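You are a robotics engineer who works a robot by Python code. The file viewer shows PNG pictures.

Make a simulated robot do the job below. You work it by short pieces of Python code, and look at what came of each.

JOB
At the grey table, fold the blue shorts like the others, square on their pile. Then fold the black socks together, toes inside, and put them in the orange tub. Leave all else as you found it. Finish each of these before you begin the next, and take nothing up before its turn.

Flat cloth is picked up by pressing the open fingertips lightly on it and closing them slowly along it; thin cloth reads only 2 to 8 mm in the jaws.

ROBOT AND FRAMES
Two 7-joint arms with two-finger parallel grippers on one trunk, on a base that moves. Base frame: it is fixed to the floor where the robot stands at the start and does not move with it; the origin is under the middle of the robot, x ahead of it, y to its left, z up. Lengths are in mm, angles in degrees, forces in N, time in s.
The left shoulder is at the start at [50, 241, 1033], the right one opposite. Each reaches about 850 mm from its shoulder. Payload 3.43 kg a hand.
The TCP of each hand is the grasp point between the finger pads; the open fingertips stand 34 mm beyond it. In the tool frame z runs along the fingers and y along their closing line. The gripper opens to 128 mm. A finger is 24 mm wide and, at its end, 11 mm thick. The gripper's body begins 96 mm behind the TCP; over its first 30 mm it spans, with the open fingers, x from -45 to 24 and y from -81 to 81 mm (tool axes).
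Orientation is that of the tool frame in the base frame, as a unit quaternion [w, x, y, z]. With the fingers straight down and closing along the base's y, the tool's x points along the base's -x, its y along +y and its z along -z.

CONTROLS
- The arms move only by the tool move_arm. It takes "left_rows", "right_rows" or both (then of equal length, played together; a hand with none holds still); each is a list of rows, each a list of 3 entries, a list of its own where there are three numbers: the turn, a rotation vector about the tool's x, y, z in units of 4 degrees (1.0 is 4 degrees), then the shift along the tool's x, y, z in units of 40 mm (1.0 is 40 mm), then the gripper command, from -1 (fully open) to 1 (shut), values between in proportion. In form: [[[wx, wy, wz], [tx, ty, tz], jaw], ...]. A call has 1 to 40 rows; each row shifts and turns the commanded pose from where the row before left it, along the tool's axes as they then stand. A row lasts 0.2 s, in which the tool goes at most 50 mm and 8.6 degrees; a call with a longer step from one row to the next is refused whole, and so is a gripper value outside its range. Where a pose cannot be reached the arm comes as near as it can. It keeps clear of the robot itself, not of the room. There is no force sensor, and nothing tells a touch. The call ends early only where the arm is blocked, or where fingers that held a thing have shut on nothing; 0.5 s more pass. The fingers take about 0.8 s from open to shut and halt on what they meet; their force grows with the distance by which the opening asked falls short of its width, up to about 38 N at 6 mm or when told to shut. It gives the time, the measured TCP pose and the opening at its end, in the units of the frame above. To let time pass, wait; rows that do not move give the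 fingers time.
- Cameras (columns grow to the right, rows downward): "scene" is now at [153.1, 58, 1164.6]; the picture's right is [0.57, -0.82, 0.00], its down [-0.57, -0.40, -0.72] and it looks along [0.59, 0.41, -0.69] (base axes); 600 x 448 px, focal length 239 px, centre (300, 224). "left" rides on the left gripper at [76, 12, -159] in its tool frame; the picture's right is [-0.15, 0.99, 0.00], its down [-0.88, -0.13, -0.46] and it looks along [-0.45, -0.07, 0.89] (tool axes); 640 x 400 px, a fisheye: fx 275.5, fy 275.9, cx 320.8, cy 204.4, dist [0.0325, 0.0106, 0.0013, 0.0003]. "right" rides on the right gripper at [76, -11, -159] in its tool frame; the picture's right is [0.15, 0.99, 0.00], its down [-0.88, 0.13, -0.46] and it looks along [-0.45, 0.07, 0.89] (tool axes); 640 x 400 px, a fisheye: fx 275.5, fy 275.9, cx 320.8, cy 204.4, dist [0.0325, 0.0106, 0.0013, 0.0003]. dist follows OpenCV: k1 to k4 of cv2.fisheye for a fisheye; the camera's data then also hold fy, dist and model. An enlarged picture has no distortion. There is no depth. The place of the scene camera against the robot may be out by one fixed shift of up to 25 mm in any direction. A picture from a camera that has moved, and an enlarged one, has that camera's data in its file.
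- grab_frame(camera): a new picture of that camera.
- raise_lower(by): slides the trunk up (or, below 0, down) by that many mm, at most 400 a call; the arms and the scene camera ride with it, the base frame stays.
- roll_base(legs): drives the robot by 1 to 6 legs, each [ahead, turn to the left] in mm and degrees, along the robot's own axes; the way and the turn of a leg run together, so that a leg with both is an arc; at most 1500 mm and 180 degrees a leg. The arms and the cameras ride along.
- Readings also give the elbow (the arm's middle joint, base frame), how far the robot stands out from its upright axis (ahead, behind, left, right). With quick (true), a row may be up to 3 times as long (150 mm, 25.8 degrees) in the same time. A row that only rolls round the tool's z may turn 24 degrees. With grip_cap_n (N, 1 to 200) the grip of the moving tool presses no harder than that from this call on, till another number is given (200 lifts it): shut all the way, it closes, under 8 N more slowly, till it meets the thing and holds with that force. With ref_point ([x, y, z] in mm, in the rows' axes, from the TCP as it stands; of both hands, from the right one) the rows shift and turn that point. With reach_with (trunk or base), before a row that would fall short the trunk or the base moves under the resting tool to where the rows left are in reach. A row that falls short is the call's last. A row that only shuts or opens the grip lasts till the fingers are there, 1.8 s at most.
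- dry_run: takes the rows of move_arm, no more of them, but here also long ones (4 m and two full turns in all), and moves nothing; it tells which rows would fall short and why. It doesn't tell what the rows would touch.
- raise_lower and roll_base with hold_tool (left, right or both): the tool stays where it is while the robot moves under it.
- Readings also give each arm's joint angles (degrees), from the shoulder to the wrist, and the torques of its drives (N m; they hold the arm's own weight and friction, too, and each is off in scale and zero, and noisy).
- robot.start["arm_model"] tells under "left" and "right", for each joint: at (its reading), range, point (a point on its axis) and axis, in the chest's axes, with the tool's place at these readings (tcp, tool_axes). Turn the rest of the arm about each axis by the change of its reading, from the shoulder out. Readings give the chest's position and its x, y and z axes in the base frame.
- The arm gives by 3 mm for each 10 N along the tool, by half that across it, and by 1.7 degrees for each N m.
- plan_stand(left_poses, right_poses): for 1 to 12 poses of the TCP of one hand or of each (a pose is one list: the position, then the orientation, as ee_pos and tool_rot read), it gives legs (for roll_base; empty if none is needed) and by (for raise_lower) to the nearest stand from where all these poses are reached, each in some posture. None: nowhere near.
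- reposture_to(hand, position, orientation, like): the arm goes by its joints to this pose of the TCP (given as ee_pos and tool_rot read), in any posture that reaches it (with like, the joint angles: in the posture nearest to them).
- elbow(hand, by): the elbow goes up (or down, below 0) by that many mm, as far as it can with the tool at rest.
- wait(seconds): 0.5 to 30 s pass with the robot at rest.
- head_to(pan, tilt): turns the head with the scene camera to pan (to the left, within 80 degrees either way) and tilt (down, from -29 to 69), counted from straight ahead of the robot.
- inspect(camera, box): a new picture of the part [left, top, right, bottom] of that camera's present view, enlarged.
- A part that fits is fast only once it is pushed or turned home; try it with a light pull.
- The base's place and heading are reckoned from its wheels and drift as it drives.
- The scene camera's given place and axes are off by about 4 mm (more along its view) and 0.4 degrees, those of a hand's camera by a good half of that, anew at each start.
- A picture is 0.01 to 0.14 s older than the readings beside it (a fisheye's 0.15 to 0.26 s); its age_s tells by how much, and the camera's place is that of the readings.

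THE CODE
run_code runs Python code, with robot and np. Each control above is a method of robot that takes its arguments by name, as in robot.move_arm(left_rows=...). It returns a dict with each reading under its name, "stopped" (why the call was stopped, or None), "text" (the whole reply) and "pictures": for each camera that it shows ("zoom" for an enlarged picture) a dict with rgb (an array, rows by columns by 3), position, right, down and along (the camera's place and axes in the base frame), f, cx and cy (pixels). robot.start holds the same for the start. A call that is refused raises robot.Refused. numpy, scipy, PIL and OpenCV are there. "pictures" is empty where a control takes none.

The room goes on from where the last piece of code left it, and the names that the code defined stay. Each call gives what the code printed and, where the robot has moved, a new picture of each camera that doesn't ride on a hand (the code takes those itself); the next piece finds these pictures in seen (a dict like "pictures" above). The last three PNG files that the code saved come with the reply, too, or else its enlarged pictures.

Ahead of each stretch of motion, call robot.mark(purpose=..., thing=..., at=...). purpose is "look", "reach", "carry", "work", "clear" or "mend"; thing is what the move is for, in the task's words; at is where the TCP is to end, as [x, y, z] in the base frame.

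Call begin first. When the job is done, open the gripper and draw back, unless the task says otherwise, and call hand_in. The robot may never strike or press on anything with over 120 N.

Request:
begin()

```text
The code runs in /workdir/runs/start0.
time: 0.0
left_ee_pos: [329.4, 293.0, 1047.2]
left_tool_rot: [0.001, -0.001, 1.0, 0.001]
left_width: 128.1
left_joint angles: [-6.2, 130.6, 35.4, 111.1, 137.0, -95.3, 38.9]
left_joint torques: [8.85, 8.26, 2.76, -3.12, -0.06, 0.0, 0.03]
left_elbow: [89.0, 469.0, 1241.0]
right_ee_pos: [436.2, -60.2, 1030.9]
right_tool_rot: [0.0, 0.0, 1.0, 0.0]
right_width: 128.1
right_joint angles: [128.9, 17.7, -101.2, 82.1, -53.7, 96.9, -117.1]
right_joint torques: [12.5, 0.94, 4.89, -2.31, 0.01, 0.02, -0.07]
right_elbow: [287.0, -317.0, 1219.0]
trunk travel left (down, up): [-204.0, 197.0]
robot x, y, heading: [0.4, 0.4, -0.1]
stands out: [480.0, 280.0, 540.0, 380.0]
chest position: [0.0, 0.0, 1033.1]
chest axes: [[1.0, 0.0, 0.0], [0.0, 1.0, 0.0], [0.0, 0.0, 1.0]]
head pan, tilt: [34.9, 43.7]
at 0 s; pictures: scene
```

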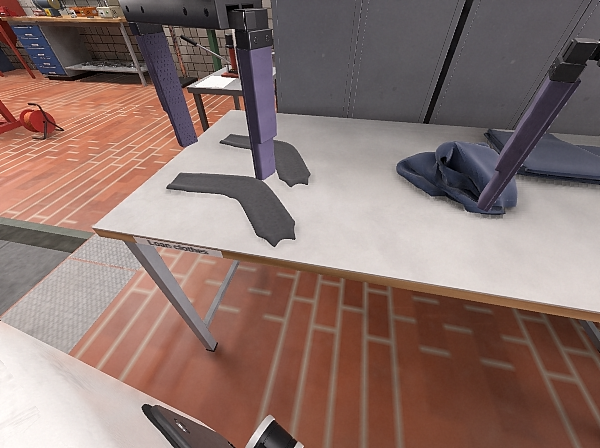

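```python
from PIL import Image
import json
print(robot.start.keys())
def save(p,name):
    Image.fromarray(p['rgb']).save(name)
for c in ['left','right','scene']:
    r=robot.grab_frame(camera=c)
    p=r['pictures'][c]
    print(c,{k:v for k,v in p.items() if k!='rgb'})
    save(p,c+'.png')
print(r['text'])
print(robot.start['arm_model'])
```

```text
dict_keys(['stopped', 'text', 'time', 'left_ee_pos', 'left_tool_rot', 'left_width', 'left_joint angles', 'left_joint torques', 'left_elbow', 'right_ee_pos', 'right_tool_rot', 'right_width', 'right_joint angles', 'right_joint torques', 'right_elbow', 'trunk travel left (down, up)', 'robot x, y, heading', 'stands out', 'chest position', 'chest axes', 'head pan, tilt', 'pictures', 'arm_model'])
left {'position': array([ 252.8,  305.5, 1206.7]), 'right': array([1.460e-01, 9.893e-01, 7.000e-04]), 'down': array([ 0.8801, -0.1302,  0.4566]), 'along': array([ 0.4518, -0.066 , -0.8897]), 'f': 275.5, 'cx': 320.8, 'cy': 204.4, 'fy': 275.9, 'dist': array([0.0325, 0.0106, 0.0013, 0.0003]), 'model': 'fisheye', 'age_s': 0.238}
right {'position': array([ 358.3,  -71.4, 1191.1]), 'right': array([-1.459e-01,  9.893e-01, -4.000e-04]), 'down': array([0.8811, 0.1301, 0.4546]), 'along': array([ 0.4498,  0.0659, -0.8906]), 'f': 275.5, 'cx': 320.8, 'cy': 204.4, 'fy': 275.9, 'dist': array([0.0325, 0.0106, 0.0013, 0.0003]), 'model': 'fisheye', 'age_s': 0.227}
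scene {'position': array([ 153.1,   58. , 1164.6]), 'right': array([ 0.5724, -0.82  ,  0.    ]), 'down': array([-0.5664, -0.3954, -0.7231]), 'along': array([ 0.5929,  0.4139, -0.6907]), 'f': 239.2, 'cx': 300.0, 'cy': 224.0, 'age_s': 0.093}
taken
{'left': {'at': [-6.22, 130.63, 35.42, 111.07, 137.02, -95.3, 38.94], 'range': [[-66.0, 170.0], [-23.0, 147.0], [-147.0, 147.0], [2.0, 144.0], [-164.0, 164.0], [-115.0, 115.0], [-172.0, 172.0]], 'point': [[50.0, 176.7, 0.0], [50.0, 241.1, 0.0], [56.6, 311.7, 60.2], [89.0, 468.9, 207.7], [170.9, 420.3, 231.2], [329.0, 292.8, 250.1], [329.1, 292.9, 195.1]], 'axis': [[0.0, -1.0, 0.0], [0.9941, 0.0, -0.1083], [-0.0705, -0.7589, -0.6474], [0.5092, 0.5307, -0.6776], [-0.7751, 0.625, -0.0929], [-0.6276, -0.7785, -0.0017], [-0.0016, -0.0009, 1.0]], 'slides': [False, False, False, False, False, False, False], 'tcp': [329.4, 293.0, 14.1], 'tool_axes': [[-1.0, -0.0012, -0.0016], [-0.0012, 1.0, 0.0009], [0.0016, 0.0009, -1.0]]}, 'right': {'at': [128.93, 17.7, -101.15, 82.07, -53.67, 96.88, -117.12], 'range': [[-66.0, 170.0], [-23.0, 147.0], [-147.0, 147.0], [2.0, 144.0], [-164.0, 164.0], [-115.0, 115.0], [-172.0, 172.0]], 'point': [[50.0, -176.8, 0.0], [50.0, -241.2, 0.0], [118.9, -269.4, 55.7], [286.8, -316.7, 186.3], [344.0, -240.4, 209.5], [436.3, -60.2, 233.8], [436.2, -60.2, 178.8]], 'axis': [[0.0, -1.0, 0.0], [0.6284, 0.0, -0.7779], [0.7411, -0.304, 0.5986], [-0.5708, 0.1843, 0.8002], [0.4525, 0.8838, 0.1192], [-0.8902, 0.4557, 0.0005], [-0.0007, -0.0002, -1.0]], 'slides': [False, False, False, False, False, False, False], 'tcp': [436.1, -60.2, -2.2], 'tool_axes': [[-1.0, -0.0003, 0.0007], [-0.0003, 1.0, -0.0002], [-0.0007, -0.0002, -1.0]]}}
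at 0 s; pictures: left.png, right.png, scene.png
```

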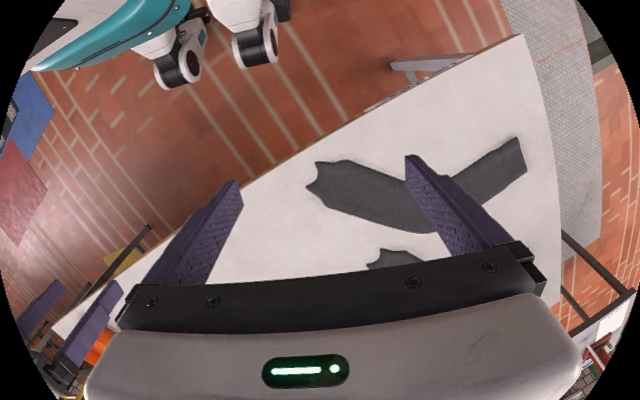

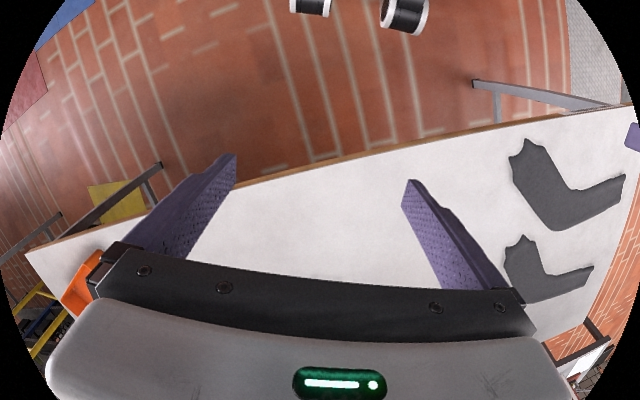

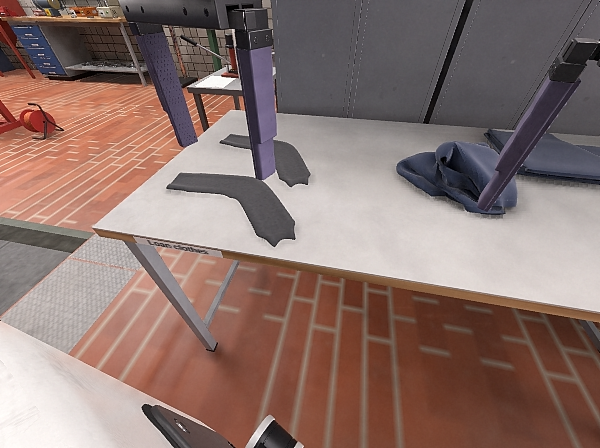

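```python
s0=robot.start['pictures']['scene']
robot.mark(purpose="look",thing="pile of shorts and orange tub",at=[436,-60,1031])
r=robot.head_to(pan=-15,tilt=38)
print(r['text'])
s1=r['pictures']['scene'] if 'scene' in r['pictures'] else robot.grab_frame(camera='scene')['pictures']['scene']
print({k:v for k,v in s1.items() if k!='rgb'})
```

```text
time: 1.6
left_ee_pos: [329.4, 293.0, 1047.2]
left_tool_rot: [0.001, -0.001, 1.0, 0.001]
left_width: 128.1
left_joint angles: [-6.2, 130.6, 35.4, 111.1, 137.0, -95.3, 38.9]
left_joint torques: [8.77, 8.13, 2.63, -3.26, -0.06, -0.03, 0.07]
left_elbow: [89.0, 469.0, 1241.0]
right_ee_pos: [436.2, -60.2, 1030.9]
right_tool_rot: [0.0, 0.0, 1.0, 0.0]
right_width: 128.1
right_joint angles: [128.9, 17.7, -101.2, 82.1, -53.7, 96.9, -117.1]
right_joint torques: [12.48, 1.12, 5.19, -2.43, 0.0, 0.03, -0.06]
right_elbow: [287.0, -317.0, 1219.0]
trunk travel left (down, up): [-204.0, 197.0]
robot x, y, heading: [0.4, 0.4, -0.1]
stands out: [480.0, 280.0, 540.0, 380.0]
chest position: [0.0, 0.0, 1033.1]
chest axes: [[1.0, 0.0, 0.0], [0.0, 1.0, 0.0], [0.0, 0.0, 1.0]]
head pan, tilt: [-15.0, 38.0]
{'position': array([ 173.3,  -27.8, 1175. ]), 'right': array([-0.2595, -0.9657,  0.    ]), 'down': array([-0.5942,  0.1597, -0.7883]), 'along': array([ 0.7613, -0.2046, -0.6153]), 'f': 239.2, 'cx': 300.0, 'cy': 224.0, 'age_s': 0.068}
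at 2 s; pictures: scene
```

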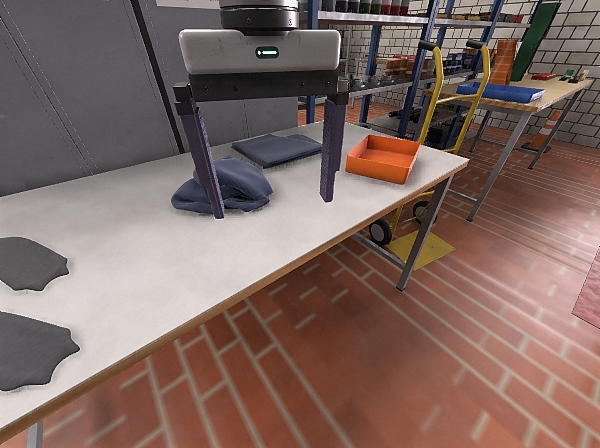

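```python
r=robot.inspect(camera='scene',box=[220,115,340,185]); save(r['pictures']['zoom'],'z1.png')
r=robot.inspect(camera='scene',box=[160,140,290,230]); save(r['pictures']['zoom'],'z2.png')
r=robot.inspect(camera='scene',box=[330,110,480,210]); save(r['pictures']['zoom'],'z3.png')
print({k:v for k,v in r['pictures']['zoom'].items() if k!='rgb'},r['pictures']['zoom']['rgb'].shape)
```

```text
{'position': array([ 173.3,  -27.8, 1175. ]), 'right': array([-0.2595, -0.9657,  0.    ]), 'down': array([-0.5942,  0.1597, -0.7883]), 'along': array([ 0.7613, -0.2046, -0.6153]), 'f': 956.8, 'cx': -120.0, 'cy': 480.0, 'age_s': 0.068} (448, 600, 3)
at 2 s; pictures: z1.png, z2.png, z3.png
```

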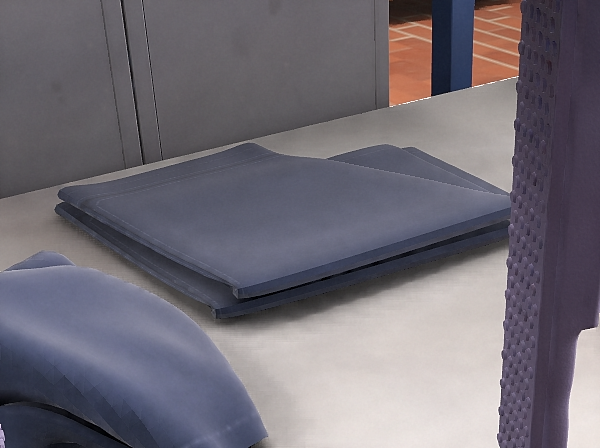

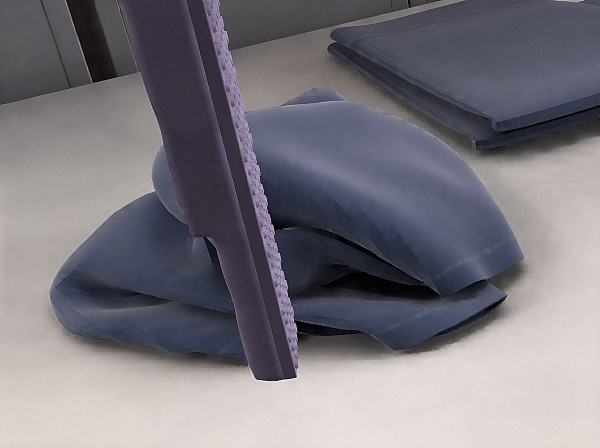

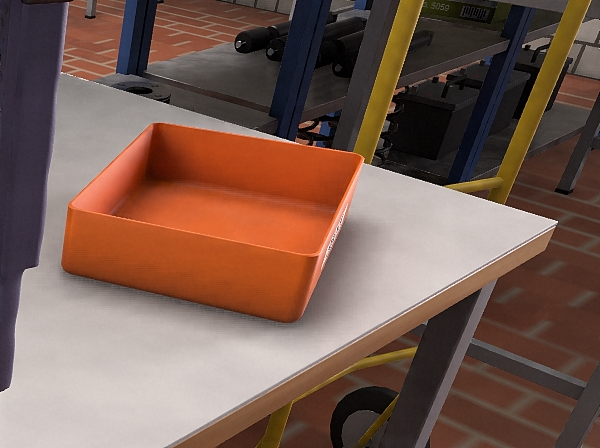

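```python
import cv2
from scipy.spatial.transform import Rotation as R
def grab(c): return robot.grab_frame(camera=c)['pictures'][c]
def ray(p,u,v):
    if p.get('model')=='fisheye':
        K=np.array([[p['f'],0,p['cx']],[0,p['fy'],p['cy']],[0,0,1.]])
        xd=(u-p['cx'])/p['f']; yd=(v-p['cy'])/p['fy']; rd=np.hypot(xd,yd)
        k=p['dist']; th=rd
        for i in range(30):
            fv=th*(1+k[0]*th**2+k[1]*th**4+k[2]*th**6+k[3]*th**8)-rd
            df=1+3*k[0]*th**2+5*k[1]*th**4+7*k[2]*th**6+9*k[3]*th**8
            th-=fv/df
        d=np.array([np.sin(th)*xd/max(rd,1e-9),np.sin(th)*yd/max(rd,1e-9),np.cos(th)])
    else:
        d=np.array([(u-p['cx'])/p['f'],(v-p['cy'])/p['f'],1.])
    w=d[0]*np.array(p['right'])+d[1]*np.array(p['down'])+d[2]*np.array(p['along'])
    return np.array(p['position'],float),w/np.linalg.norm(w)
def onz(p,u,v,z):
    o,d=ray(p,u,v); return o+d*(z-o[2])/d[2]
def proj(p,X):
    X=np.asarray(X,float); d=X-np.array(p['position'])
    x=d@np.array(p['right']); y=d@np.array(p['down']); z=d@np.array(p['along'])
    if p.get('model')=='fisheye':
        r=np.hypot(x,y); th=np.arctan2(r,z); k=p['dist']
        rd=th*(1+k[0]*th**2+k[1]*th**4+k[2]*th**6+k[3]*th**8)
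        return np.stack([p['cx']+p['f']*rd*x/np.maximum(r,1e-9),p['cy']+p['fy']*rd*y/np.maximum(r,1e-9)],-1)
    z=np.where(z>1,z,np.nan)
    return np.stack([p['cx']+p['f']*x/z,p['cy']+p['f']*y/z],-1)
def tri(*obs):
    A=np.zeros((3,3));b=np.zeros(3);rs=[]
    for p,u,v in obs:
        o,d=ray(p,u,v); M=np.eye(3)-np.outer(d,d); A+=M;b+=M@o; rs.append((o,M))
    X=np.linalg.solve(A,b)
    return X,[round(float(np.linalg.norm(M@(X-o))),1) for o,M in rs]
L0=grab('left');R0=grab('right')
np.set_printoptions(precision=1,suppress=True)
print(tri((s0,93,227),(L0,522,34)))
print(tri((s1,469,160),(R0,24,252)))
print(tri((s0,274,246),(L0,306,186),(R0,527,138)))
print(tri((s0,274,246),(L0,306,186)))
print(tri((L0,306,186),(R0,527,138)))
print(tri((s0,166,188),(L0,519,137),(R0,624,174)))
```

```text
(array([202.3, 638.6, 800.1]), [2.4, 2.4])
(array([ 802.4, -818.6,  827.4]), [3.4, 3.4])
(array([384.3, 263.6, 830.1]), [17.6, 24.1, 7.5])
(array([390.2, 266.1, 826.6]), [20.7, 20.7])
(array([390.4, 257.6, 841.4]), [14.8, 14.8])
(array([375.4, 633. , 805.1]), [1.9, 2.3, 0.8])
at 2 s; pictures: none, as the robot has not moved
```

```python
def zoom(c,box,name=None):
    p=robot.inspect(camera=c,box=box)['pictures']['zoom']
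    if name: save(p,name)
    return p
zL=zoom('left',[290,20,560,280],'zL.png'); zR=zoom('right',[470,90,640,320],'zR.png')
print({k:v for k,v in zL.items() if k!='rgb'},zL['rgb'].shape)
print({k:v for k,v in zR.items() if k!='rgb'},zR['rgb'].shape)
```

```text
{'position': array([ 252.8,  305.5, 1206.7]), 'right': array([0.1, 1. , 0. ]), 'down': array([ 0.9, -0.1,  0.5]), 'along': array([ 0.5, -0.1, -0.9]), 'f': 429.5, 'cx': 55.5, 'cy': 466.2, 'age_s': 0.247} (640, 640, 3)
{'position': array([ 358.3,  -71.4, 1191.1]), 'right': array([-0.1,  1. , -0. ]), 'down': array([0.9, 0.1, 0.5]), 'along': array([ 0.4,  0.1, -0.9]), 'f': 149.2, 'cx': 319.8, 'cy': 319.8, 'age_s': 0.235} (640, 640, 3)
at 2 s; pictures: zL.png, zR.png
```

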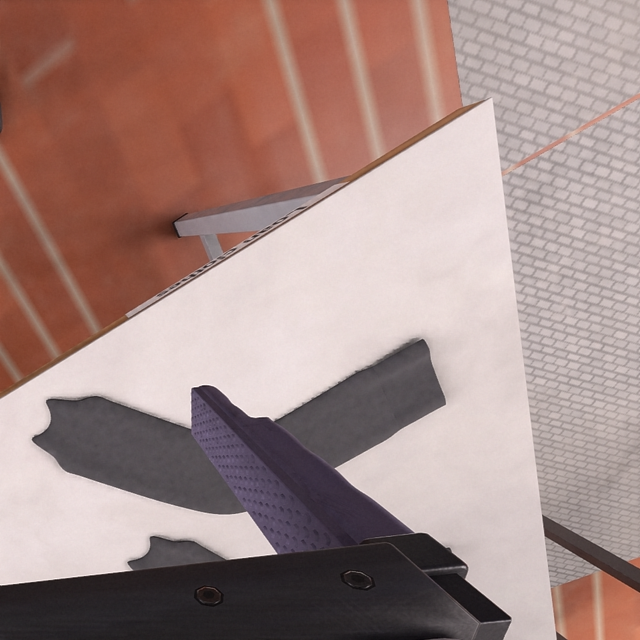

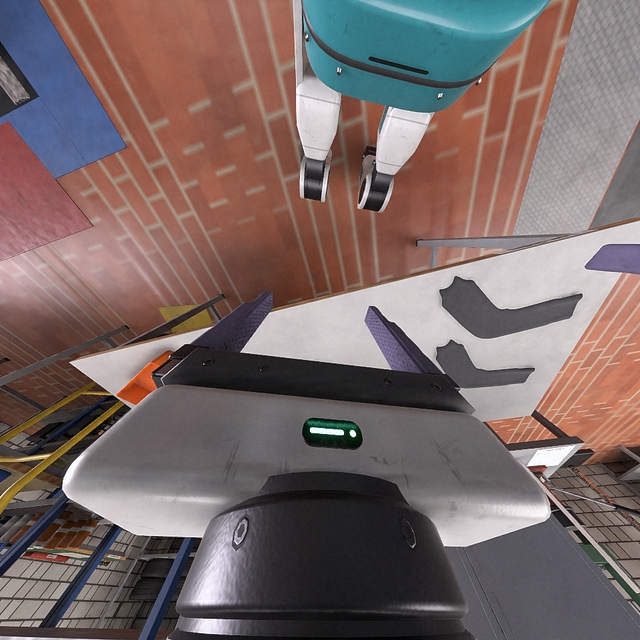

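```python
def ortho(p,z,x0,x1,y0,y1,res=1.0):
    # image up = +x, image left = +y
    xs=np.arange(x1,x0,-res); ys=np.arange(y1,y0,-res)
    X,Y=np.meshgrid(xs,ys,indexing='ij')
    P=np.stack([X,Y,np.full_like(X,z)],-1)
    uv=proj(p,P).astype(np.float32); uv=np.nan_to_num(uv,nan=-10)
    return cv2.remap(p['rgb'],uv[...,0],uv[...,1],cv2.INTER_CUBIC)
ims=[ortho(p,805.,150,750,150,750,1.5) for p in (s0,L0,R0)]
Image.fromarray(np.hstack(ims)).save('o.png')
for a,b in [((318,162),(527,138)),((306,186),(509,157)),((519,137),(624,174)),((527,171),(621,200))]:
    print(tri((L0,*a),(R0,*b)))
```

```text
(array([381.2, 281.6, 806.5]), [2.5, 2.5])
(array([419.9, 257. , 804.9]), [0.9, 0.9])
(array([376. , 630.8, 806.4]), [1.4, 1.4])
(array([434.4, 647. , 820.4]), [2.2, 2.2])
at 2 s; pictures: o.png
```

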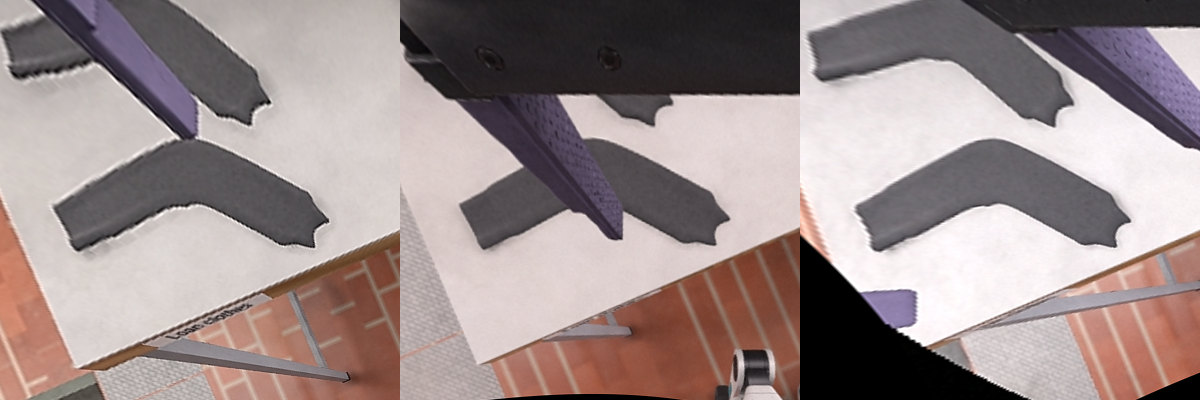

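```python
ZT=800.
for nm,p,uv in [('NL',s0,(93,227)),('NL',L0,(522,34)),('FL',s0,(231,110)),('NR',s1,(469,160)),('NR',R0,(24,252)),('e',s1,(0,424)),('e',s0,(600,311)),('far',s1,(0,197)),('far',s1,(300,127)),('far',s0,(430,124))]:
    print(nm,onz(p,*uv,ZT))
a=ortho(s0,ZT,100,1600,-1100,1100,2.5); b=ortho(s1,ZT,100,1600,-1100,1100,2.5)
Image.fromarray(np.vstack([a,b])).save('o.png')
```

```text
NL [200.2 640.8 800. ]
NL [204.5 637.3 800. ]
FL [888.2 941.8 800. ]
NR [ 856.7 -889.9  800. ]
NR [ 833.2 -867.   800. ]
e [346.9 307.7 800. ]
e [ 575.5 -231.9  800. ]
far [995.4 676.5 800. ]
far [1444.6 -369.5  800. ]
far [1224.   183.4  800. ]
at 2 s; pictures: o.png
```

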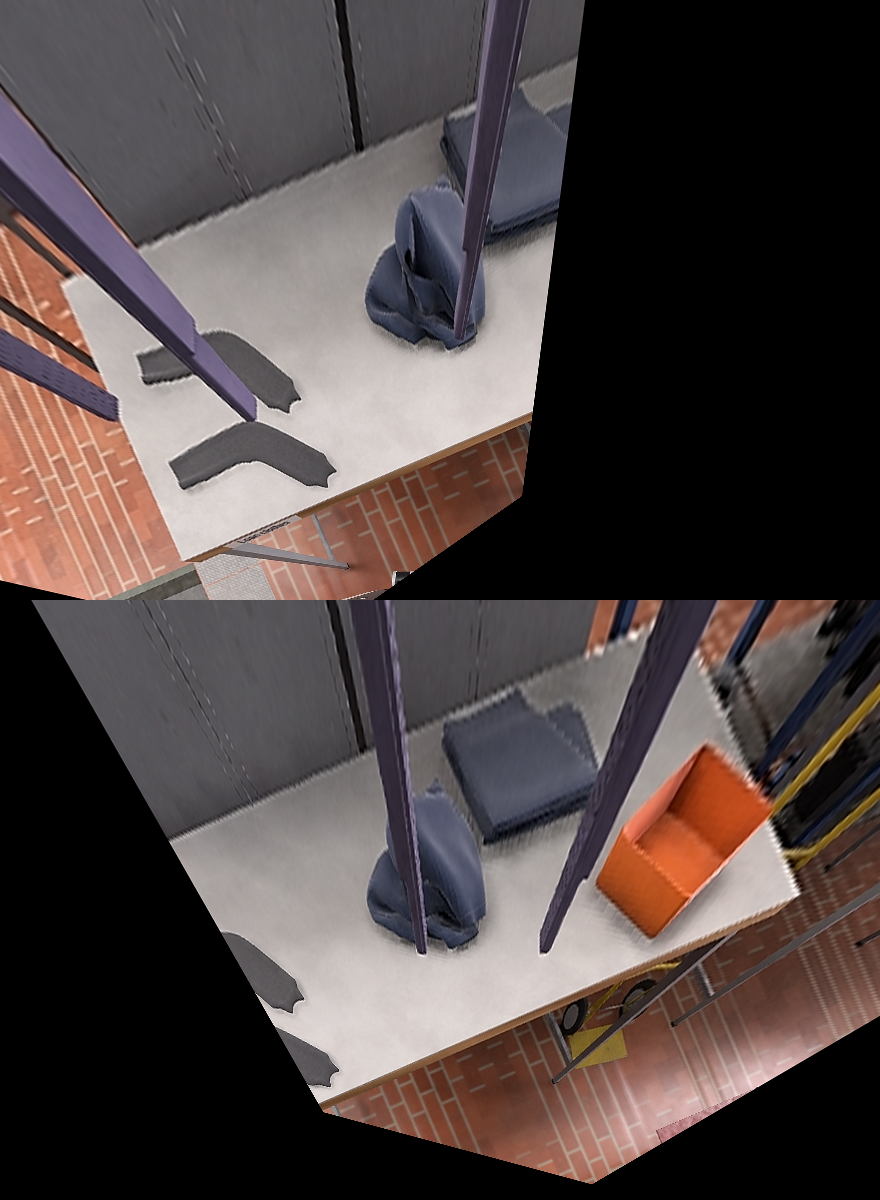

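```python
TH=np.radians(23.2)
EX=np.array([np.cos(TH),np.sin(TH),0]);EY=np.array([-np.sin(TH),np.cos(TH),0]);EZ=np.array([0,0,1.])
def T(u,v,z): return u*EX+v*EY+z*EZ
def UV(X): X=np.asarray(X,float); return np.array([X@EX,X@EY,X[2]])
for uv in [(313,200),(372,210)]: print('wheel',onz(zR,*uv,60))
print(tri((zR,375,207),(L0,255,66)), tri((zR,313,200),(L0,180,85)))
print('leg',UV(onz(s0,212,350,0)),UV(onz(s1,401,289,0)))
zb=zoom('left',[0,0,320,130],'zb.png'); 
print({k:v for k,v in zb.items() if k!='rgb'})
for uv in [(398,108),(440,105),(350,88),(480,80)]:
    for z in (300,500,700): print(uv,onz(zR,*uv,z))
```

```text
wheel [ 132.2 -146.7   60. ]
wheel [127.8 220.7  60. ]
(array([198.7, 133. , 439.8]), [5.0, 5.0]) (array([ 197.4, -125. ,  384.6]), [0.3, 0.3])
leg [464.6 463.8   0. ] [  469.1 -1108.2     0. ]
{'position': array([ 252.8,  305.5, 1206.7]), 'right': array([0.1, 1. , 0. ]), 'down': array([ 0.9, -0.1,  0.5]), 'along': array([ 0.5, -0.1, -0.9]), 'f': 298.9, 'cx': 640.8, 'cy': 640.8, 'age_s': 0.247}
(398, 108) [-150.7  160.5  300. ]
(398, 108) [-36.5 108.5 500. ]
(398, 108) [ 77.8  56.4 700. ]
(440, 105) [-181.6  318.2  300. ]
(440, 105) [-60.4 230.8 500. ]
(440, 105) [ 60.8 143.3 700. ]
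(350, 88) [-171.   -35.6  300. ]
(350, 88) [-52.2 -43.7 500. ]
(350, 88) [ 66.6 -51.7 700. ]
(480, 80) [-258.8  433.7  300. ]
(480, 80) [-120.3  320.3  500. ]
(480, 80) [ 18.2 206.9 700. ]
at 2 s; pictures: zb.png
```

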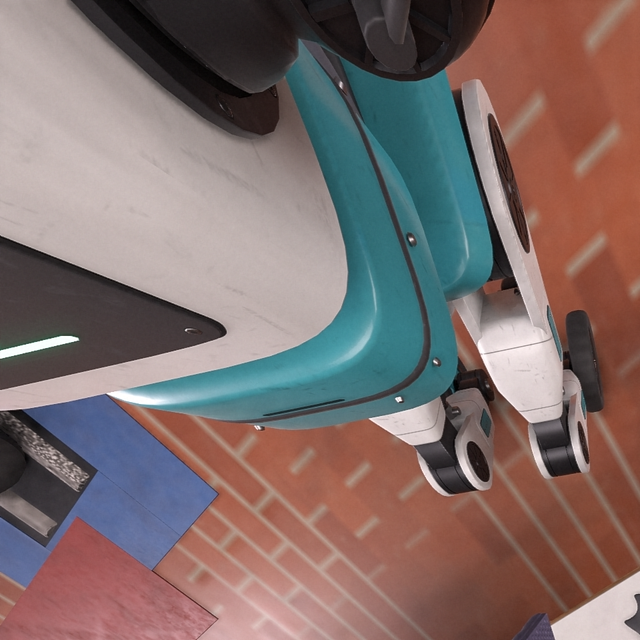

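```python
print(tri((zR,370,59),(zb,265,414)),tri((zR,428,72),(zb,343,402)))
print(tri((zR,338,71),(zb,260,428)),tri((zR,441,95),(zb,399,400)))
for uv in [(350,88),(398,108),(440,105),(375,101)]:
    print([onz(zR,*uv,z) for z in (720,760,800)])
for nm,uv in [('farL',(232,143)),('farR',(270,134)),('nearL',(264,167)),('nearR',(321,152))]:
    print(nm,UV(onz(s1,*uv,820)))
for nm,uv in [('h1',(171,203)),('h2',(258,211)),('h3',(272,194))]:
    print(nm,UV(onz(s1,*uv,805)))
def quat_from_R(M):
    q=R.from_matrix(M).as_quat(); return [q[3],q[0],q[1],q[2]]
def R_from_quat(q): return R.from_quat([q[1],q[2],q[3],q[0]]).as_matrix()
def down(yaw,tilt=0,roll=0):
    # yaw: heading in table frame (deg) of the side away from the camera; tilt>0: fingertips lean toward that heading
    B=np.array([[-1,0,0],[0,1,0],[0,0,-1.]])
    return R.from_euler('z',np.degrees(TH)+yaw,degrees=True).as_matrix()@R.from_euler('y',-tilt,degrees=True).as_matrix()@R.from_euler('x',roll,degrees=True).as_matrix()@B
print(down(0,30))
for t in (0,30,45):
  print(t,robot.plan_stand(right_poses=[list(T(1120,-560,850))+quat_from_R(down(0,t))],left_poses=[list(T(900,-300,850))+quat_from_R(down(0,t))]))
```

```text
(array([137.5, -37. , 859.3]), [3.1, 3.1]) (array([139.5,  42.5, 862. ]), [4.3, 4.3])
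(array([137.9, -76.8, 833.2]), [4.2, 4.2]) (array([139. ,  80.1, 837.5]), [3.7, 3.7])
[array([ 78.5, -52.5, 720. ]), array([102.2, -54.1, 760. ]), array([126. , -55.7, 800. ])]
[array([ 89.2,  51.2, 720. ]), array([112.1,  40.8, 760. ]), array([134.9,  30.4, 800. ])]
[array([ 72.9, 134.6, 720. ]), array([ 97.1, 117.1, 760. ]), array([121.4,  99.6, 800. ])]
[array([ 87.2,   1.6, 720. ]), array([110.2,  -4.6, 760. ]), array([133.2, -10.8, 800. ])]
farL [1125.3 -495.   820. ]
farR [1127.  -687.3  820. ]
nearL [ 835.5 -476.3  820. ]
nearR [ 815.3 -724.5  820. ]
h1 [ 822.7 -160.1  805. ]
h2 [ 635.7 -333.5  805. ]
h3 [ 687.2 -411.8  805. ]
[[-0.8 -0.4  0.5]
 [-0.3  0.9  0.2]
 [-0.5  0.  -0.9]]
0 {'stopped': None, 'text': 'legs: None\nby: None', 'legs': None, 'by': None, 'pictures': {}}
30 {'stopped': None, 'text': 'legs: None\nby: None', 'legs': None, 'by': None, 'pictures': {}}
45 {'stopped': None, 'text': 'legs: None\nby: None', 'legs': None, 'by': None, 'pictures': {}}
at 2 s; pictures: scene
```

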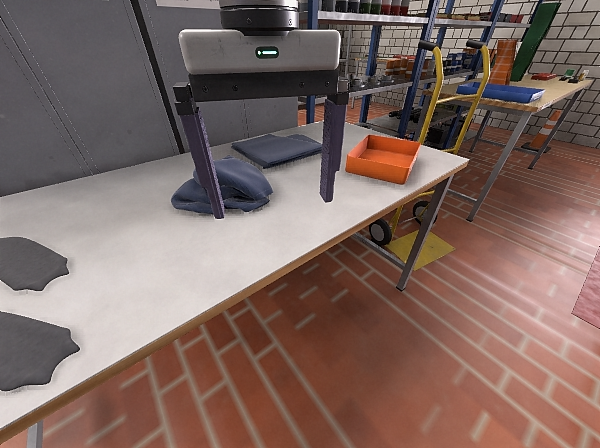

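```python
from scipy.optimize import least_squares
def simlegs(legs,p=(0.4,0.4,-0.1),n=20):
    x,y,h=p; h=np.radians(h); out=[]
    for a,t in legs:
        for i in range(n):
            dh=np.radians(t)/n
            x+=a/n*np.cos(h+dh/2); y+=a/n*np.sin(h+dh/2); h+=dh; out.append((x,y,np.degrees(h)))
    return np.array(out)
tgt=T(240,-380,0)
for t1 in (-50,-55,-60,-65):
    f=lambda q: simlegs([[40,t1],[q[0],0],[q[1],23.3-t1]])[-1,:2]-tgt[:2]
    s=least_squares(f,[200,200]); legs=[[40,t1],[s.x[0],0],[s.x[1],23.3-t1]]
    path=simlegs(legs); m=0
    for x,y,h in path:
        for c in [(145,110),(145,-110),(110,175),(110,-175)]:
            P=np.array([x,y,0])+R.from_euler('z',h,degrees=True).apply([*c,0]); m=max(m,UV(P)[0])
    print(t1,s.x,s.cost,m)
```

```text
-50 [258.4 186.2] 4.2005265481208437e-26 384.99999999999983
-55 [215.2 239.3] 1.454028420503369e-26 385.0
-60 [176.4 286.9] 4.079357513078896e-26 385.00000000000034
-65 [141.2 329.8] 2.6253290925755273e-26 384.99999999999983
at 2 s; pictures: none, as the robot has not moved
```

```python
robot.mark(purpose="reach",thing="blue shorts",at=list(T(676,-440,1031)))
r=robot.roll_base(legs=[[40,-55],[215,0],[239,78.3]])
print(r['text'])
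r=robot.head_to(pan=0,tilt=40)
s2=grab('scene')
print({k:v for k,v in s2.items() if k!='rgb'})
```

```text
time: 9.1
left_ee_pos: [547.4, 139.1, 1047.2]
left_tool_rot: [0.001, -0.204, 0.979, 0.0]
left_width: 128.1
left_joint angles: [-6.1, 130.6, 35.4, 111.1, 137.0, -95.3, 39.0]
left_joint torques: [8.48, 8.74, 2.38, -3.13, -0.05, -0.03, 0.04]
left_elbow: [257.0, 205.0, 1241.0]
right_ee_pos: [785.8, -142.6, 1030.8]
right_tool_rot: [0.0, -0.203, 0.979, 0.0]
right_width: 128.1
right_joint angles: [128.9, 17.7, -101.0, 82.1, -53.8, 96.9, -117.1]
right_joint torques: [12.72, 1.51, 5.27, -1.99, -0.03, -0.07, -0.05]
right_elbow: [751.0, -437.0, 1219.0]
trunk travel left (down, up): [-204.0, 197.0]
robot x, y, heading: [363.2, -260.9, 23.4]
stands out: [480.0, 280.0, 540.0, 380.0]
chest position: [361.7, -260.5, 1033.1]
chest axes: [[0.9178, 0.397, -0.0001], [-0.397, 0.9178, 0.0], [0.0001, 0.0, 1.0]]
head pan, tilt: [-15.0, 38.0]
{'position': array([ 522.3, -191. , 1171. ]), 'right': array([ 0.4, -0.9,  0. ]), 'down': array([-0.6, -0.3, -0.8]), 'along': array([ 0.7,  0.3, -0.6]), 'f': 239.2, 'cx': 300.0, 'cy': 224.0, 'age_s': 0.09}
at 10 s; pictures: scene
```

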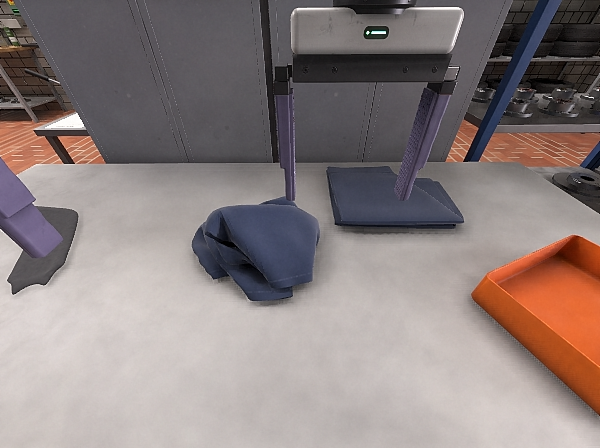

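```python
zp=zoom('scene',[315,140,475,250],'z1.png')
zh=zoom('scene',[180,185,335,310],'z2.png')
R1=grab('right'); L1=grab('left')
Image.fromarray(np.vstack([L1['rgb'],R1['rgb']])).save('h.png')
```

```text
at 10 s; pictures: z1.png, z2.png, h.png
```

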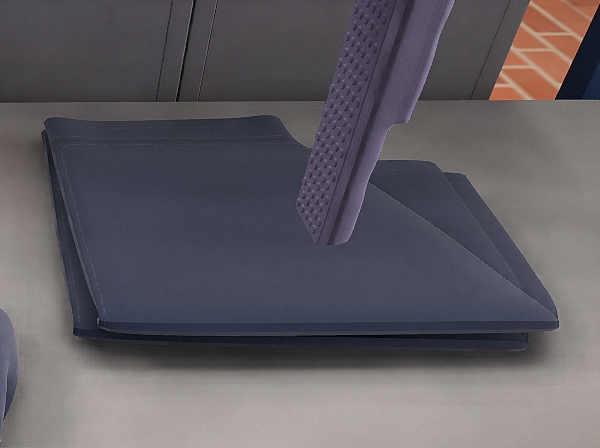

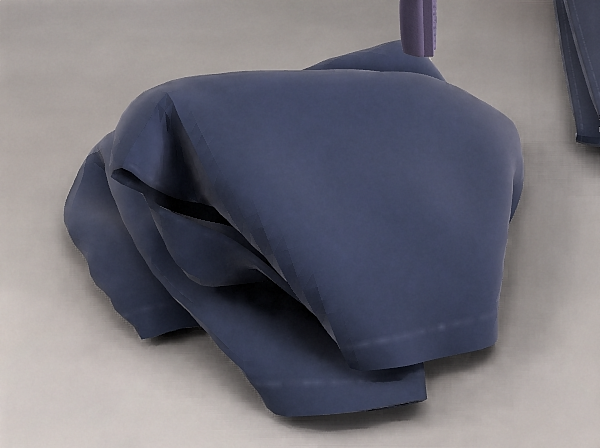

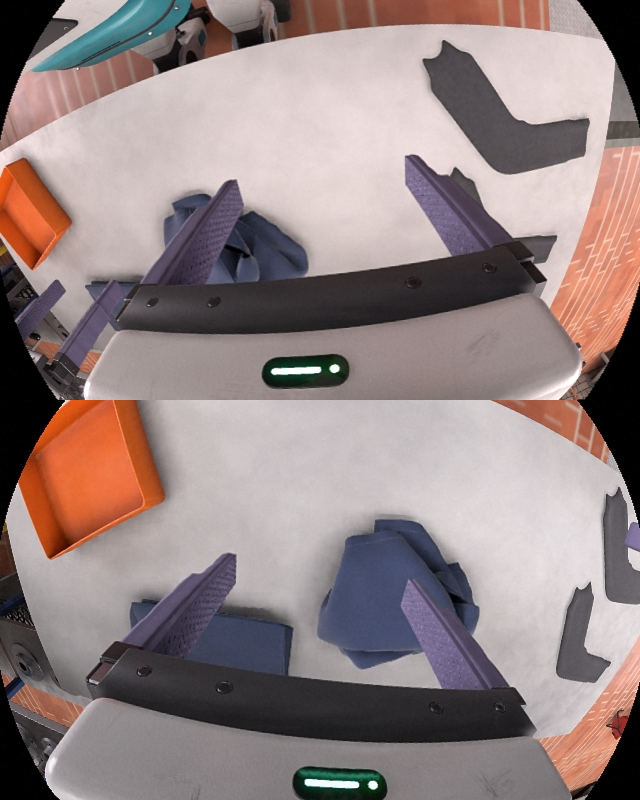

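```python
from PIL import ImageDraw
def orthoT(p,z,u0,u1,v0,v1,res=1.0,grid=50):
    us=np.arange(u1,u0,-res); vs=np.arange(v1,v0,-res)
    U,V=np.meshgrid(us,vs,indexing='ij')
    P=U[...,None]*EX+V[...,None]*EY+z*EZ
    uv=np.nan_to_num(proj(p,P).astype(np.float32),nan=-10)
    im=cv2.remap(p['rgb'],uv[...,0],uv[...,1],cv2.INTER_CUBIC)
    im=Image.fromarray(im); d=ImageDraw.Draw(im)
    if grid:
        for u in np.arange(np.ceil(u0/grid)*grid,u1,grid):
            y=(u1-u)/res; d.text((2,y-5),str(int(u)),fill=(255,255,0))
            for v in np.arange(np.ceil(v0/grid)*grid,v1,grid):
                x=(v1-v)/res; d.line([(x-2,y),(x+2,y)],fill=(255,0,0)); d.line([(x,y-2),(x,y+2)],fill=(255,0,0))
        for v in np.arange(np.ceil(v0/grid)*grid,v1,grid):
            d.text(((v1-v)/res-10,2),str(int(v)),fill=(255,255,0))
    return np.array(im)
def bright(im,g=0.6): return (255*(im/255.)**g).astype(np.uint8)
Image.fromarray(bright(orthoT(zp,825,760,1200,-850,-420,0.6))).save('o.png')
zr=zoom('right',[300,100,500,290]); Image.fromarray(bright(zr['rgb'])).save('z1.png')
zl=zoom('left',[150,170,320,300]); Image.fromarray(bright(zl['rgb'])).save('z2.png')
```

```text
at 10 s; pictures: o.png, z1.png, z2.png
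```

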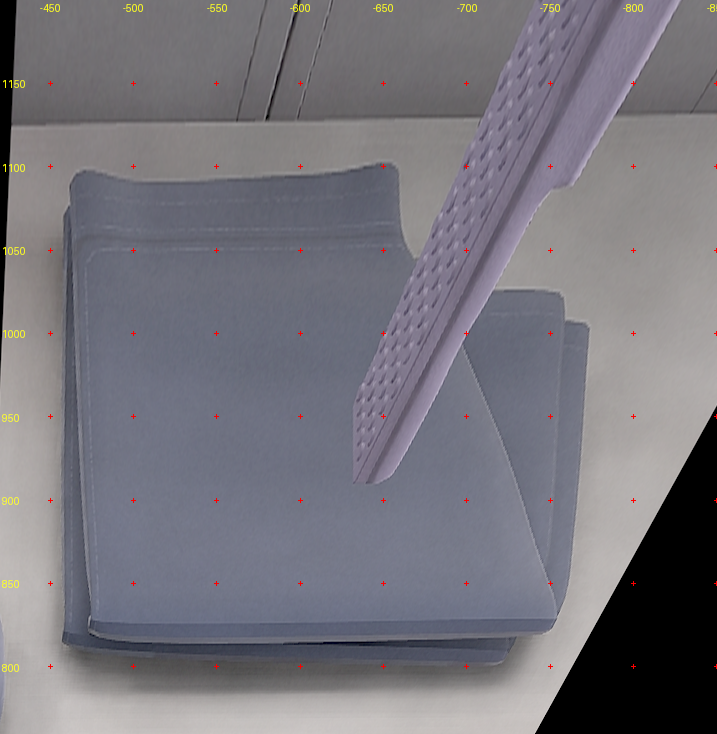

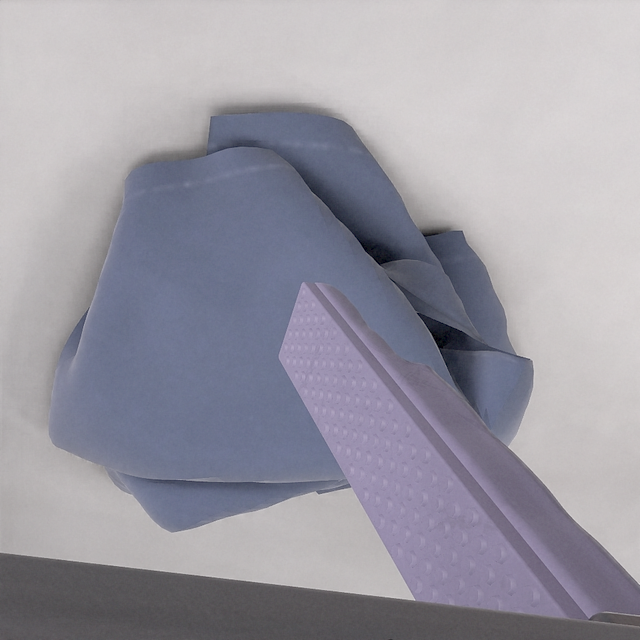

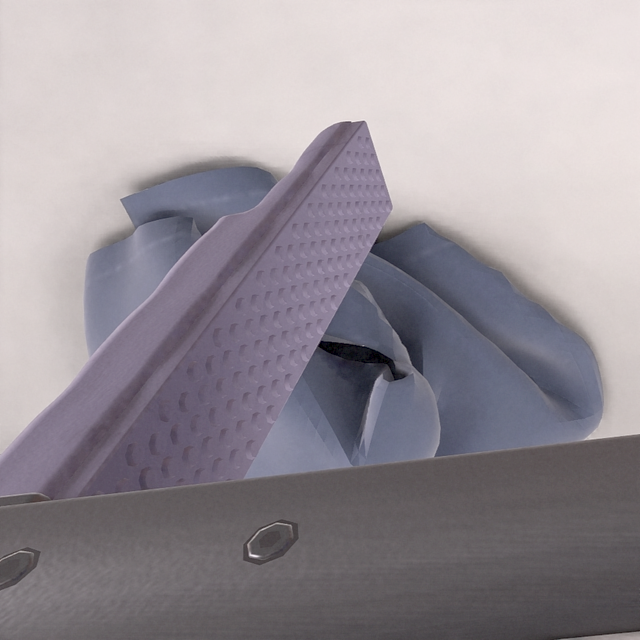

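```python
def enh(im,lo=20,hi=150,g=0.8):
    x=np.clip((im.astype(float)-lo)/(hi-lo),0,1)**g
    return (255*x).astype(np.uint8)
za=zoom('scene',[188,205,278,275]); zb_=zoom('scene',[230,240,325,310]); zc=zoom('scene',[240,190,330,258])
Image.fromarray(np.vstack([np.hstack([enh(za['rgb'],5,130),enh(zc['rgb'],5,130)]),np.hstack([enh(zb_['rgb'],5,130),enh(zh['rgb'],5,130)])])).save('o.png')
zr2=zoom('right',[390,115,490,235]); zl2=zoom('left',[220,195,315,290])
Image.fromarray(np.hstack([enh(zr2['rgb'],10,170),enh(zl2['rgb'],10,170)])).save('z1.png')
```

```text
at 10 s; pictures: o.png, z1.png
```

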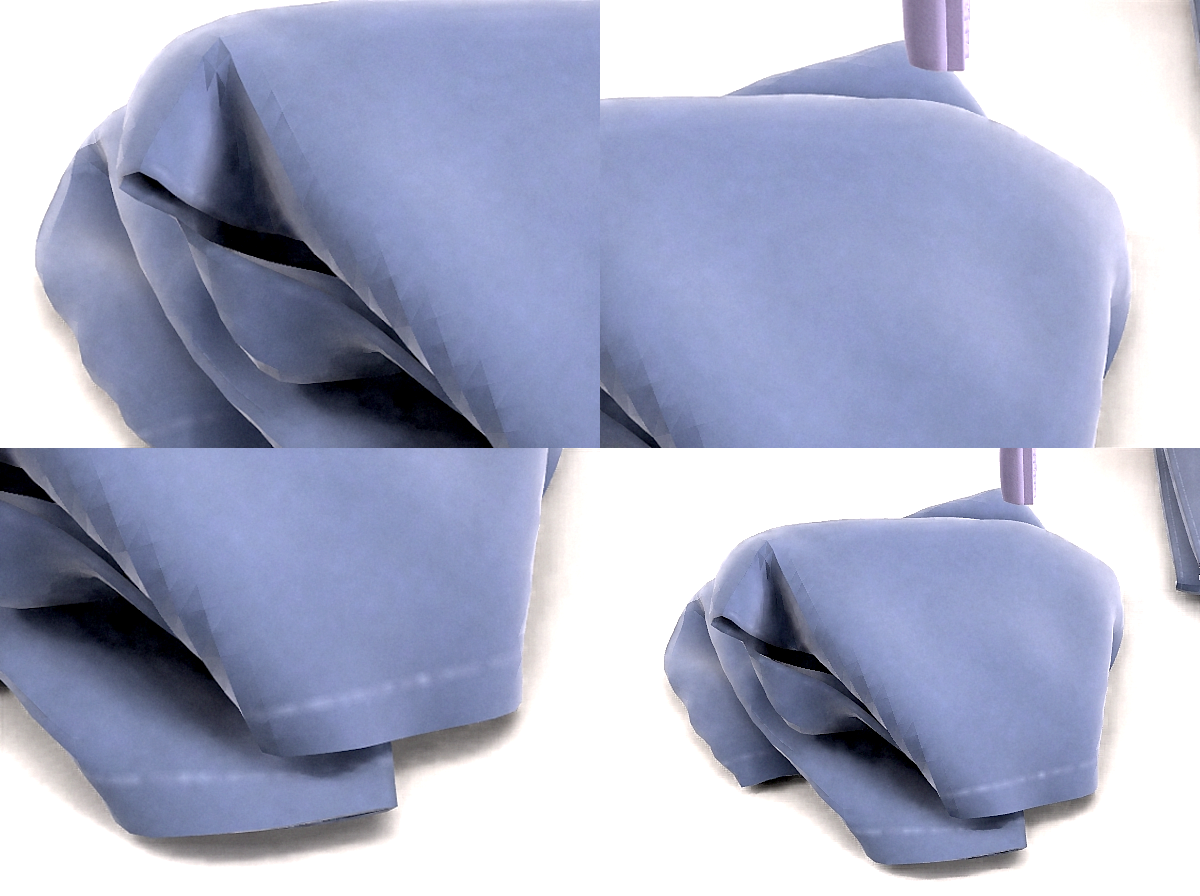

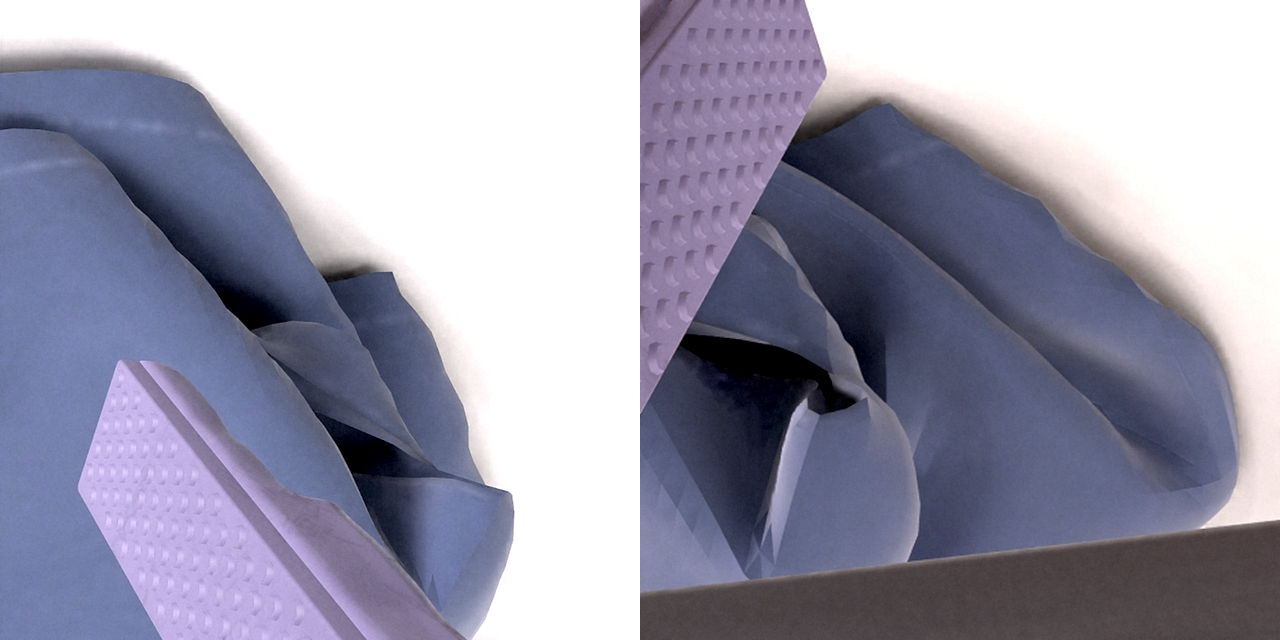

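```python
pts={'f1L':[(zh,355,370),(zr,275,150),(zl,190,218)],
'f1R':[(zh,496,343),(zr,130,167),(zl,90,253)],
'f2R':[(zh,426,400),(zr,210,116),(zl,121,199)],
'f2L':[(zh,275,415),(zr,345,121),(zl,270,170)],
'f3':[(zh,142,339),(zr,462,231),(zl,422,222)],
'slit':[(zh,113,175),(zr,533,360),(zl,400,372)],
'top':[(zh,168,92),(zl,357,463)]}
for k,o in pts.items():
    X,e=tri(*o); print(k,UV(X),e, UV(tri(*o[1:])[0]) if len(o)>2 else '')
# table edges now
for uv in [(100,164),(500,162)]: print(UV(onz(s2,*uv,800)))
for uv in [(20,150),(300,33),(450,25),(613,32)]: print(UV(onz(L1,*uv,800)))
print(UV(onz(R1,500,3,800)),UV(onz(R1,610,60,800)))
print(UV(tri((zp,99,325),(R1,291,226))[0]),UV(tri((zp,557,322),(R1,140,200))[0]))
```

```text
f1L [ 653.  -332.1  814.9] [0.7, 3.4, 3.6] [ 652.9 -331.6  815.3]
f1R [ 673.8 -401.2  804.3] [3.1, 2.8, 2.1] [ 673.2 -400.6  802.1]
f2R [ 641.6 -367.1  807.7] [0.7, 2.2, 2.7] [ 641.7 -366.6  808.4]
f2L [ 638.5 -293.4  797.1] [0.7, 5.9, 5.4] [ 638.3 -293.3  796.5]
f3 [ 678.2 -219.   806.6] [1.0, 0.8, 1.5] [ 678.2 -218.9  807.6]
slit [ 709.3 -216.7  893.4] [1.0, 1.1, 0.3] [ 709.3 -216.7  894.3]
top [ 740.5 -239.8  916.4] [1.9, 1.9] 
[1162.7  308.   800. ]
[ 1183.6 -1074.4   800. ]
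[ 453.6 -760.4  800. ]
[421.1 -95.5 800. ]
[425.  123.1 800. ]
[400.7 503.7 800. ]
[ 418.2 -210.8  800. ] [405.9  67.6 800. ]
[ 805.4 -466.4  841.7] [ 791.5 -713.1  854.5]
at 10 s; pictures: none, as the robot has not moved
```

```python
z3=zoom('right',[310,190,440,280]); z4=zoom('right',[310,110,420,220])
Image.fromarray(np.hstack([enh(z3['rgb'],10,170),enh(z4['rgb'],10,170)])).save('z1.png')
z5=zoom('left',[155,185,255,285]);
Image.fromarray(enh(z5['rgb'],10,170)).save('z2.png')
```

```text
at 10 s; pictures: z1.png, z2.png
```

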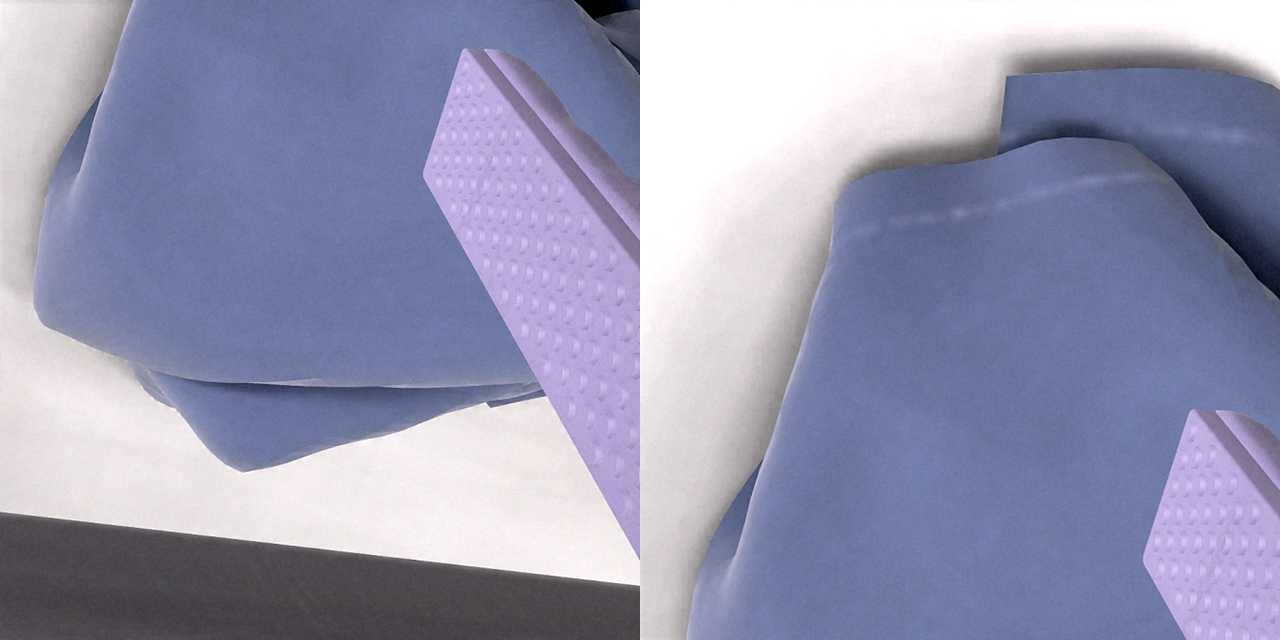

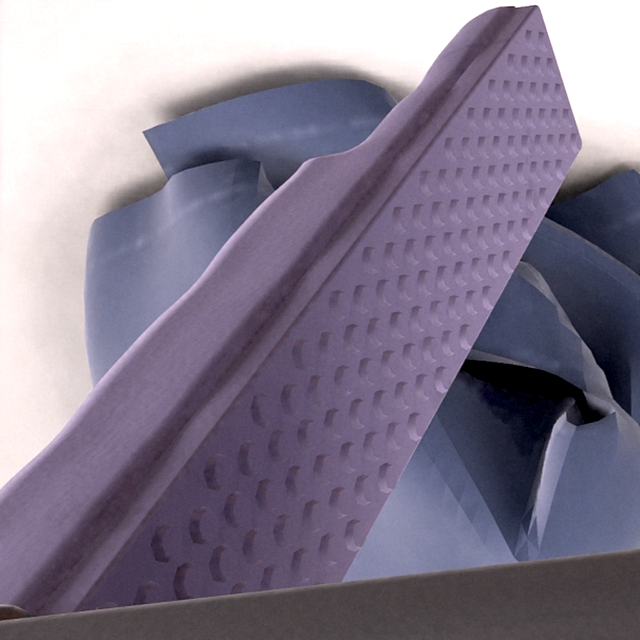

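```python
from scipy.spatial.transform import Slerp
from scipy.interpolate import PchipInterpolator, CubicSpline
last={}
def upd(r):
    for k,v in r.items():
        if k not in('pictures','text'): last[k]=v
    return r
upd(r)
def pose(h): return np.array(last[h+'_ee_pos'],float),R_from_quat(last[h+'_tool_rot'])
JAW={'left':128.,'right':128.}
def jawcmd(w): return float(np.clip(1-w/64.,-1,1))
def mkpath(h,wps,ns,ease=True):
    """wps: list of (uvz, R, width); ns: rows to each waypoint. returns poses per row"""
    p0,R0_=pose(h)
    P=[p0]+[T(*w[0]) for w in wps]; Rs=[R0_]+[w[1] for w in wps]; W=[JAW[h]]+[w[2] for w in wps]
    t=np.concatenate([[0],np.cumsum(ns)]).astype(float)
    tt=np.arange(1,t[-1]+1)
    PU=np.array([UV(p) for p in P])
    if ease:
        f=PchipInterpolator(np.concatenate([[t[0]-1],t,[t[-1]+1]]),np.vstack([PU[0],PU,PU[-1]]))
        pp=f(tt)
    else:
        pp=np.stack([np.interp(tt,t,PU[:,i]) for i in range(3)],-1)
    rr=Slerp(t,R.from_matrix(Rs))(tt).as_matrix()
    ww=np.interp(tt,t,W)
    return [(T(*a),b,c) for a,b,c in zip(pp,rr,ww)]
def torows(h,path):
    p,M=pose(h); rows=[]
    for q,N,w in path:
        sh=M.T@(q-p)/40.; tv=np.degrees(R.from_matrix(M.T@N).as_rotvec())/4.
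        rows.append([[float(x) for x in tv],[float(x) for x in sh],jawcmd(w)]); p,M=q,N
    return rows
def status():
    for h in('left','right'):
        p,M=pose(h); print(h,'uvz',UV(p),'tip',UV(p+34*M[:,2]),'w',last[h+'_width'],'q',np.round(last[h+'_joint angles']).astype(int).tolist(),'elb',UV(last[h+'_elbow']))
    print('t',last['time'],'chest',UV(last['chest position']),'stopped',last['stopped'])
def go(left=None,right=None,ns=None,dry=False,ease=True,**kw):
    a={}; paths={}
    for h,w in(('left',left),('right',right)):
        if w is not None:
            paths[h]=mkpath(h,w,ns,ease); a[h+'_rows']=torows(h,paths[h])
            print(h,'rows',len(a[h+'_rows']),'max step',round(max(np.linalg.norm(x[1]) for x in a[h+'_rows'])*40,1),'max turn',round(max(np.linalg.norm(x[0]) for x in a[h+'_rows'])*4,1))
    if dry:
        r=robot.dry_run(**a); print(r['text']); return r
    r=upd(robot.move_arm(**a,**kw))
    for h in paths:
        JAW[h]=paths[h][-1][2]
        p,M=pose(h); print(h,'err',UV(p-paths[h][-1][0]),round(np.degrees(R.from_matrix(M.T@paths[h][-1][1]).magnitude()),1))
    if r['stopped']: print(r['text'])
    status(); return r
def tcp_for_tip(tip,M,tilted=True):
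    # TCP (uvz) such that the lowest edge of the fingertip is at tip
    z=M[:,2]; x=M[:,0]
    off=34*z
    p=T(*tip)-off
    p[2]+=12*abs(x[2])
    return UV(p)
a=orthoT(zl,806,600,900,-450,-120,0.55); b=orthoT(zr,806,600,900,-450,-120,0.55)
Image.fromarray(np.hstack([bright(a),bright(b)])).save('o.png')
status()
```

```text
left uvz [ 557.9  -87.8 1047.2] tip [ 558.   -87.7 1013.2] w 128.1 q [-6, 131, 35, 111, 137, -95, 39] elb [ 317.    87.2 1241. ]
right uvz [ 666.1 -440.5 1030.9] tip [ 666.1 -440.5  996.9] w 128.1 q [129, 18, -101, 82, -54, 97, -117] elb [ 518.1 -697.5 1219. ]
t 10.3 chest [ 229.8 -381.9 1033.1] stopped None
at 10 s; pictures: o.png
```

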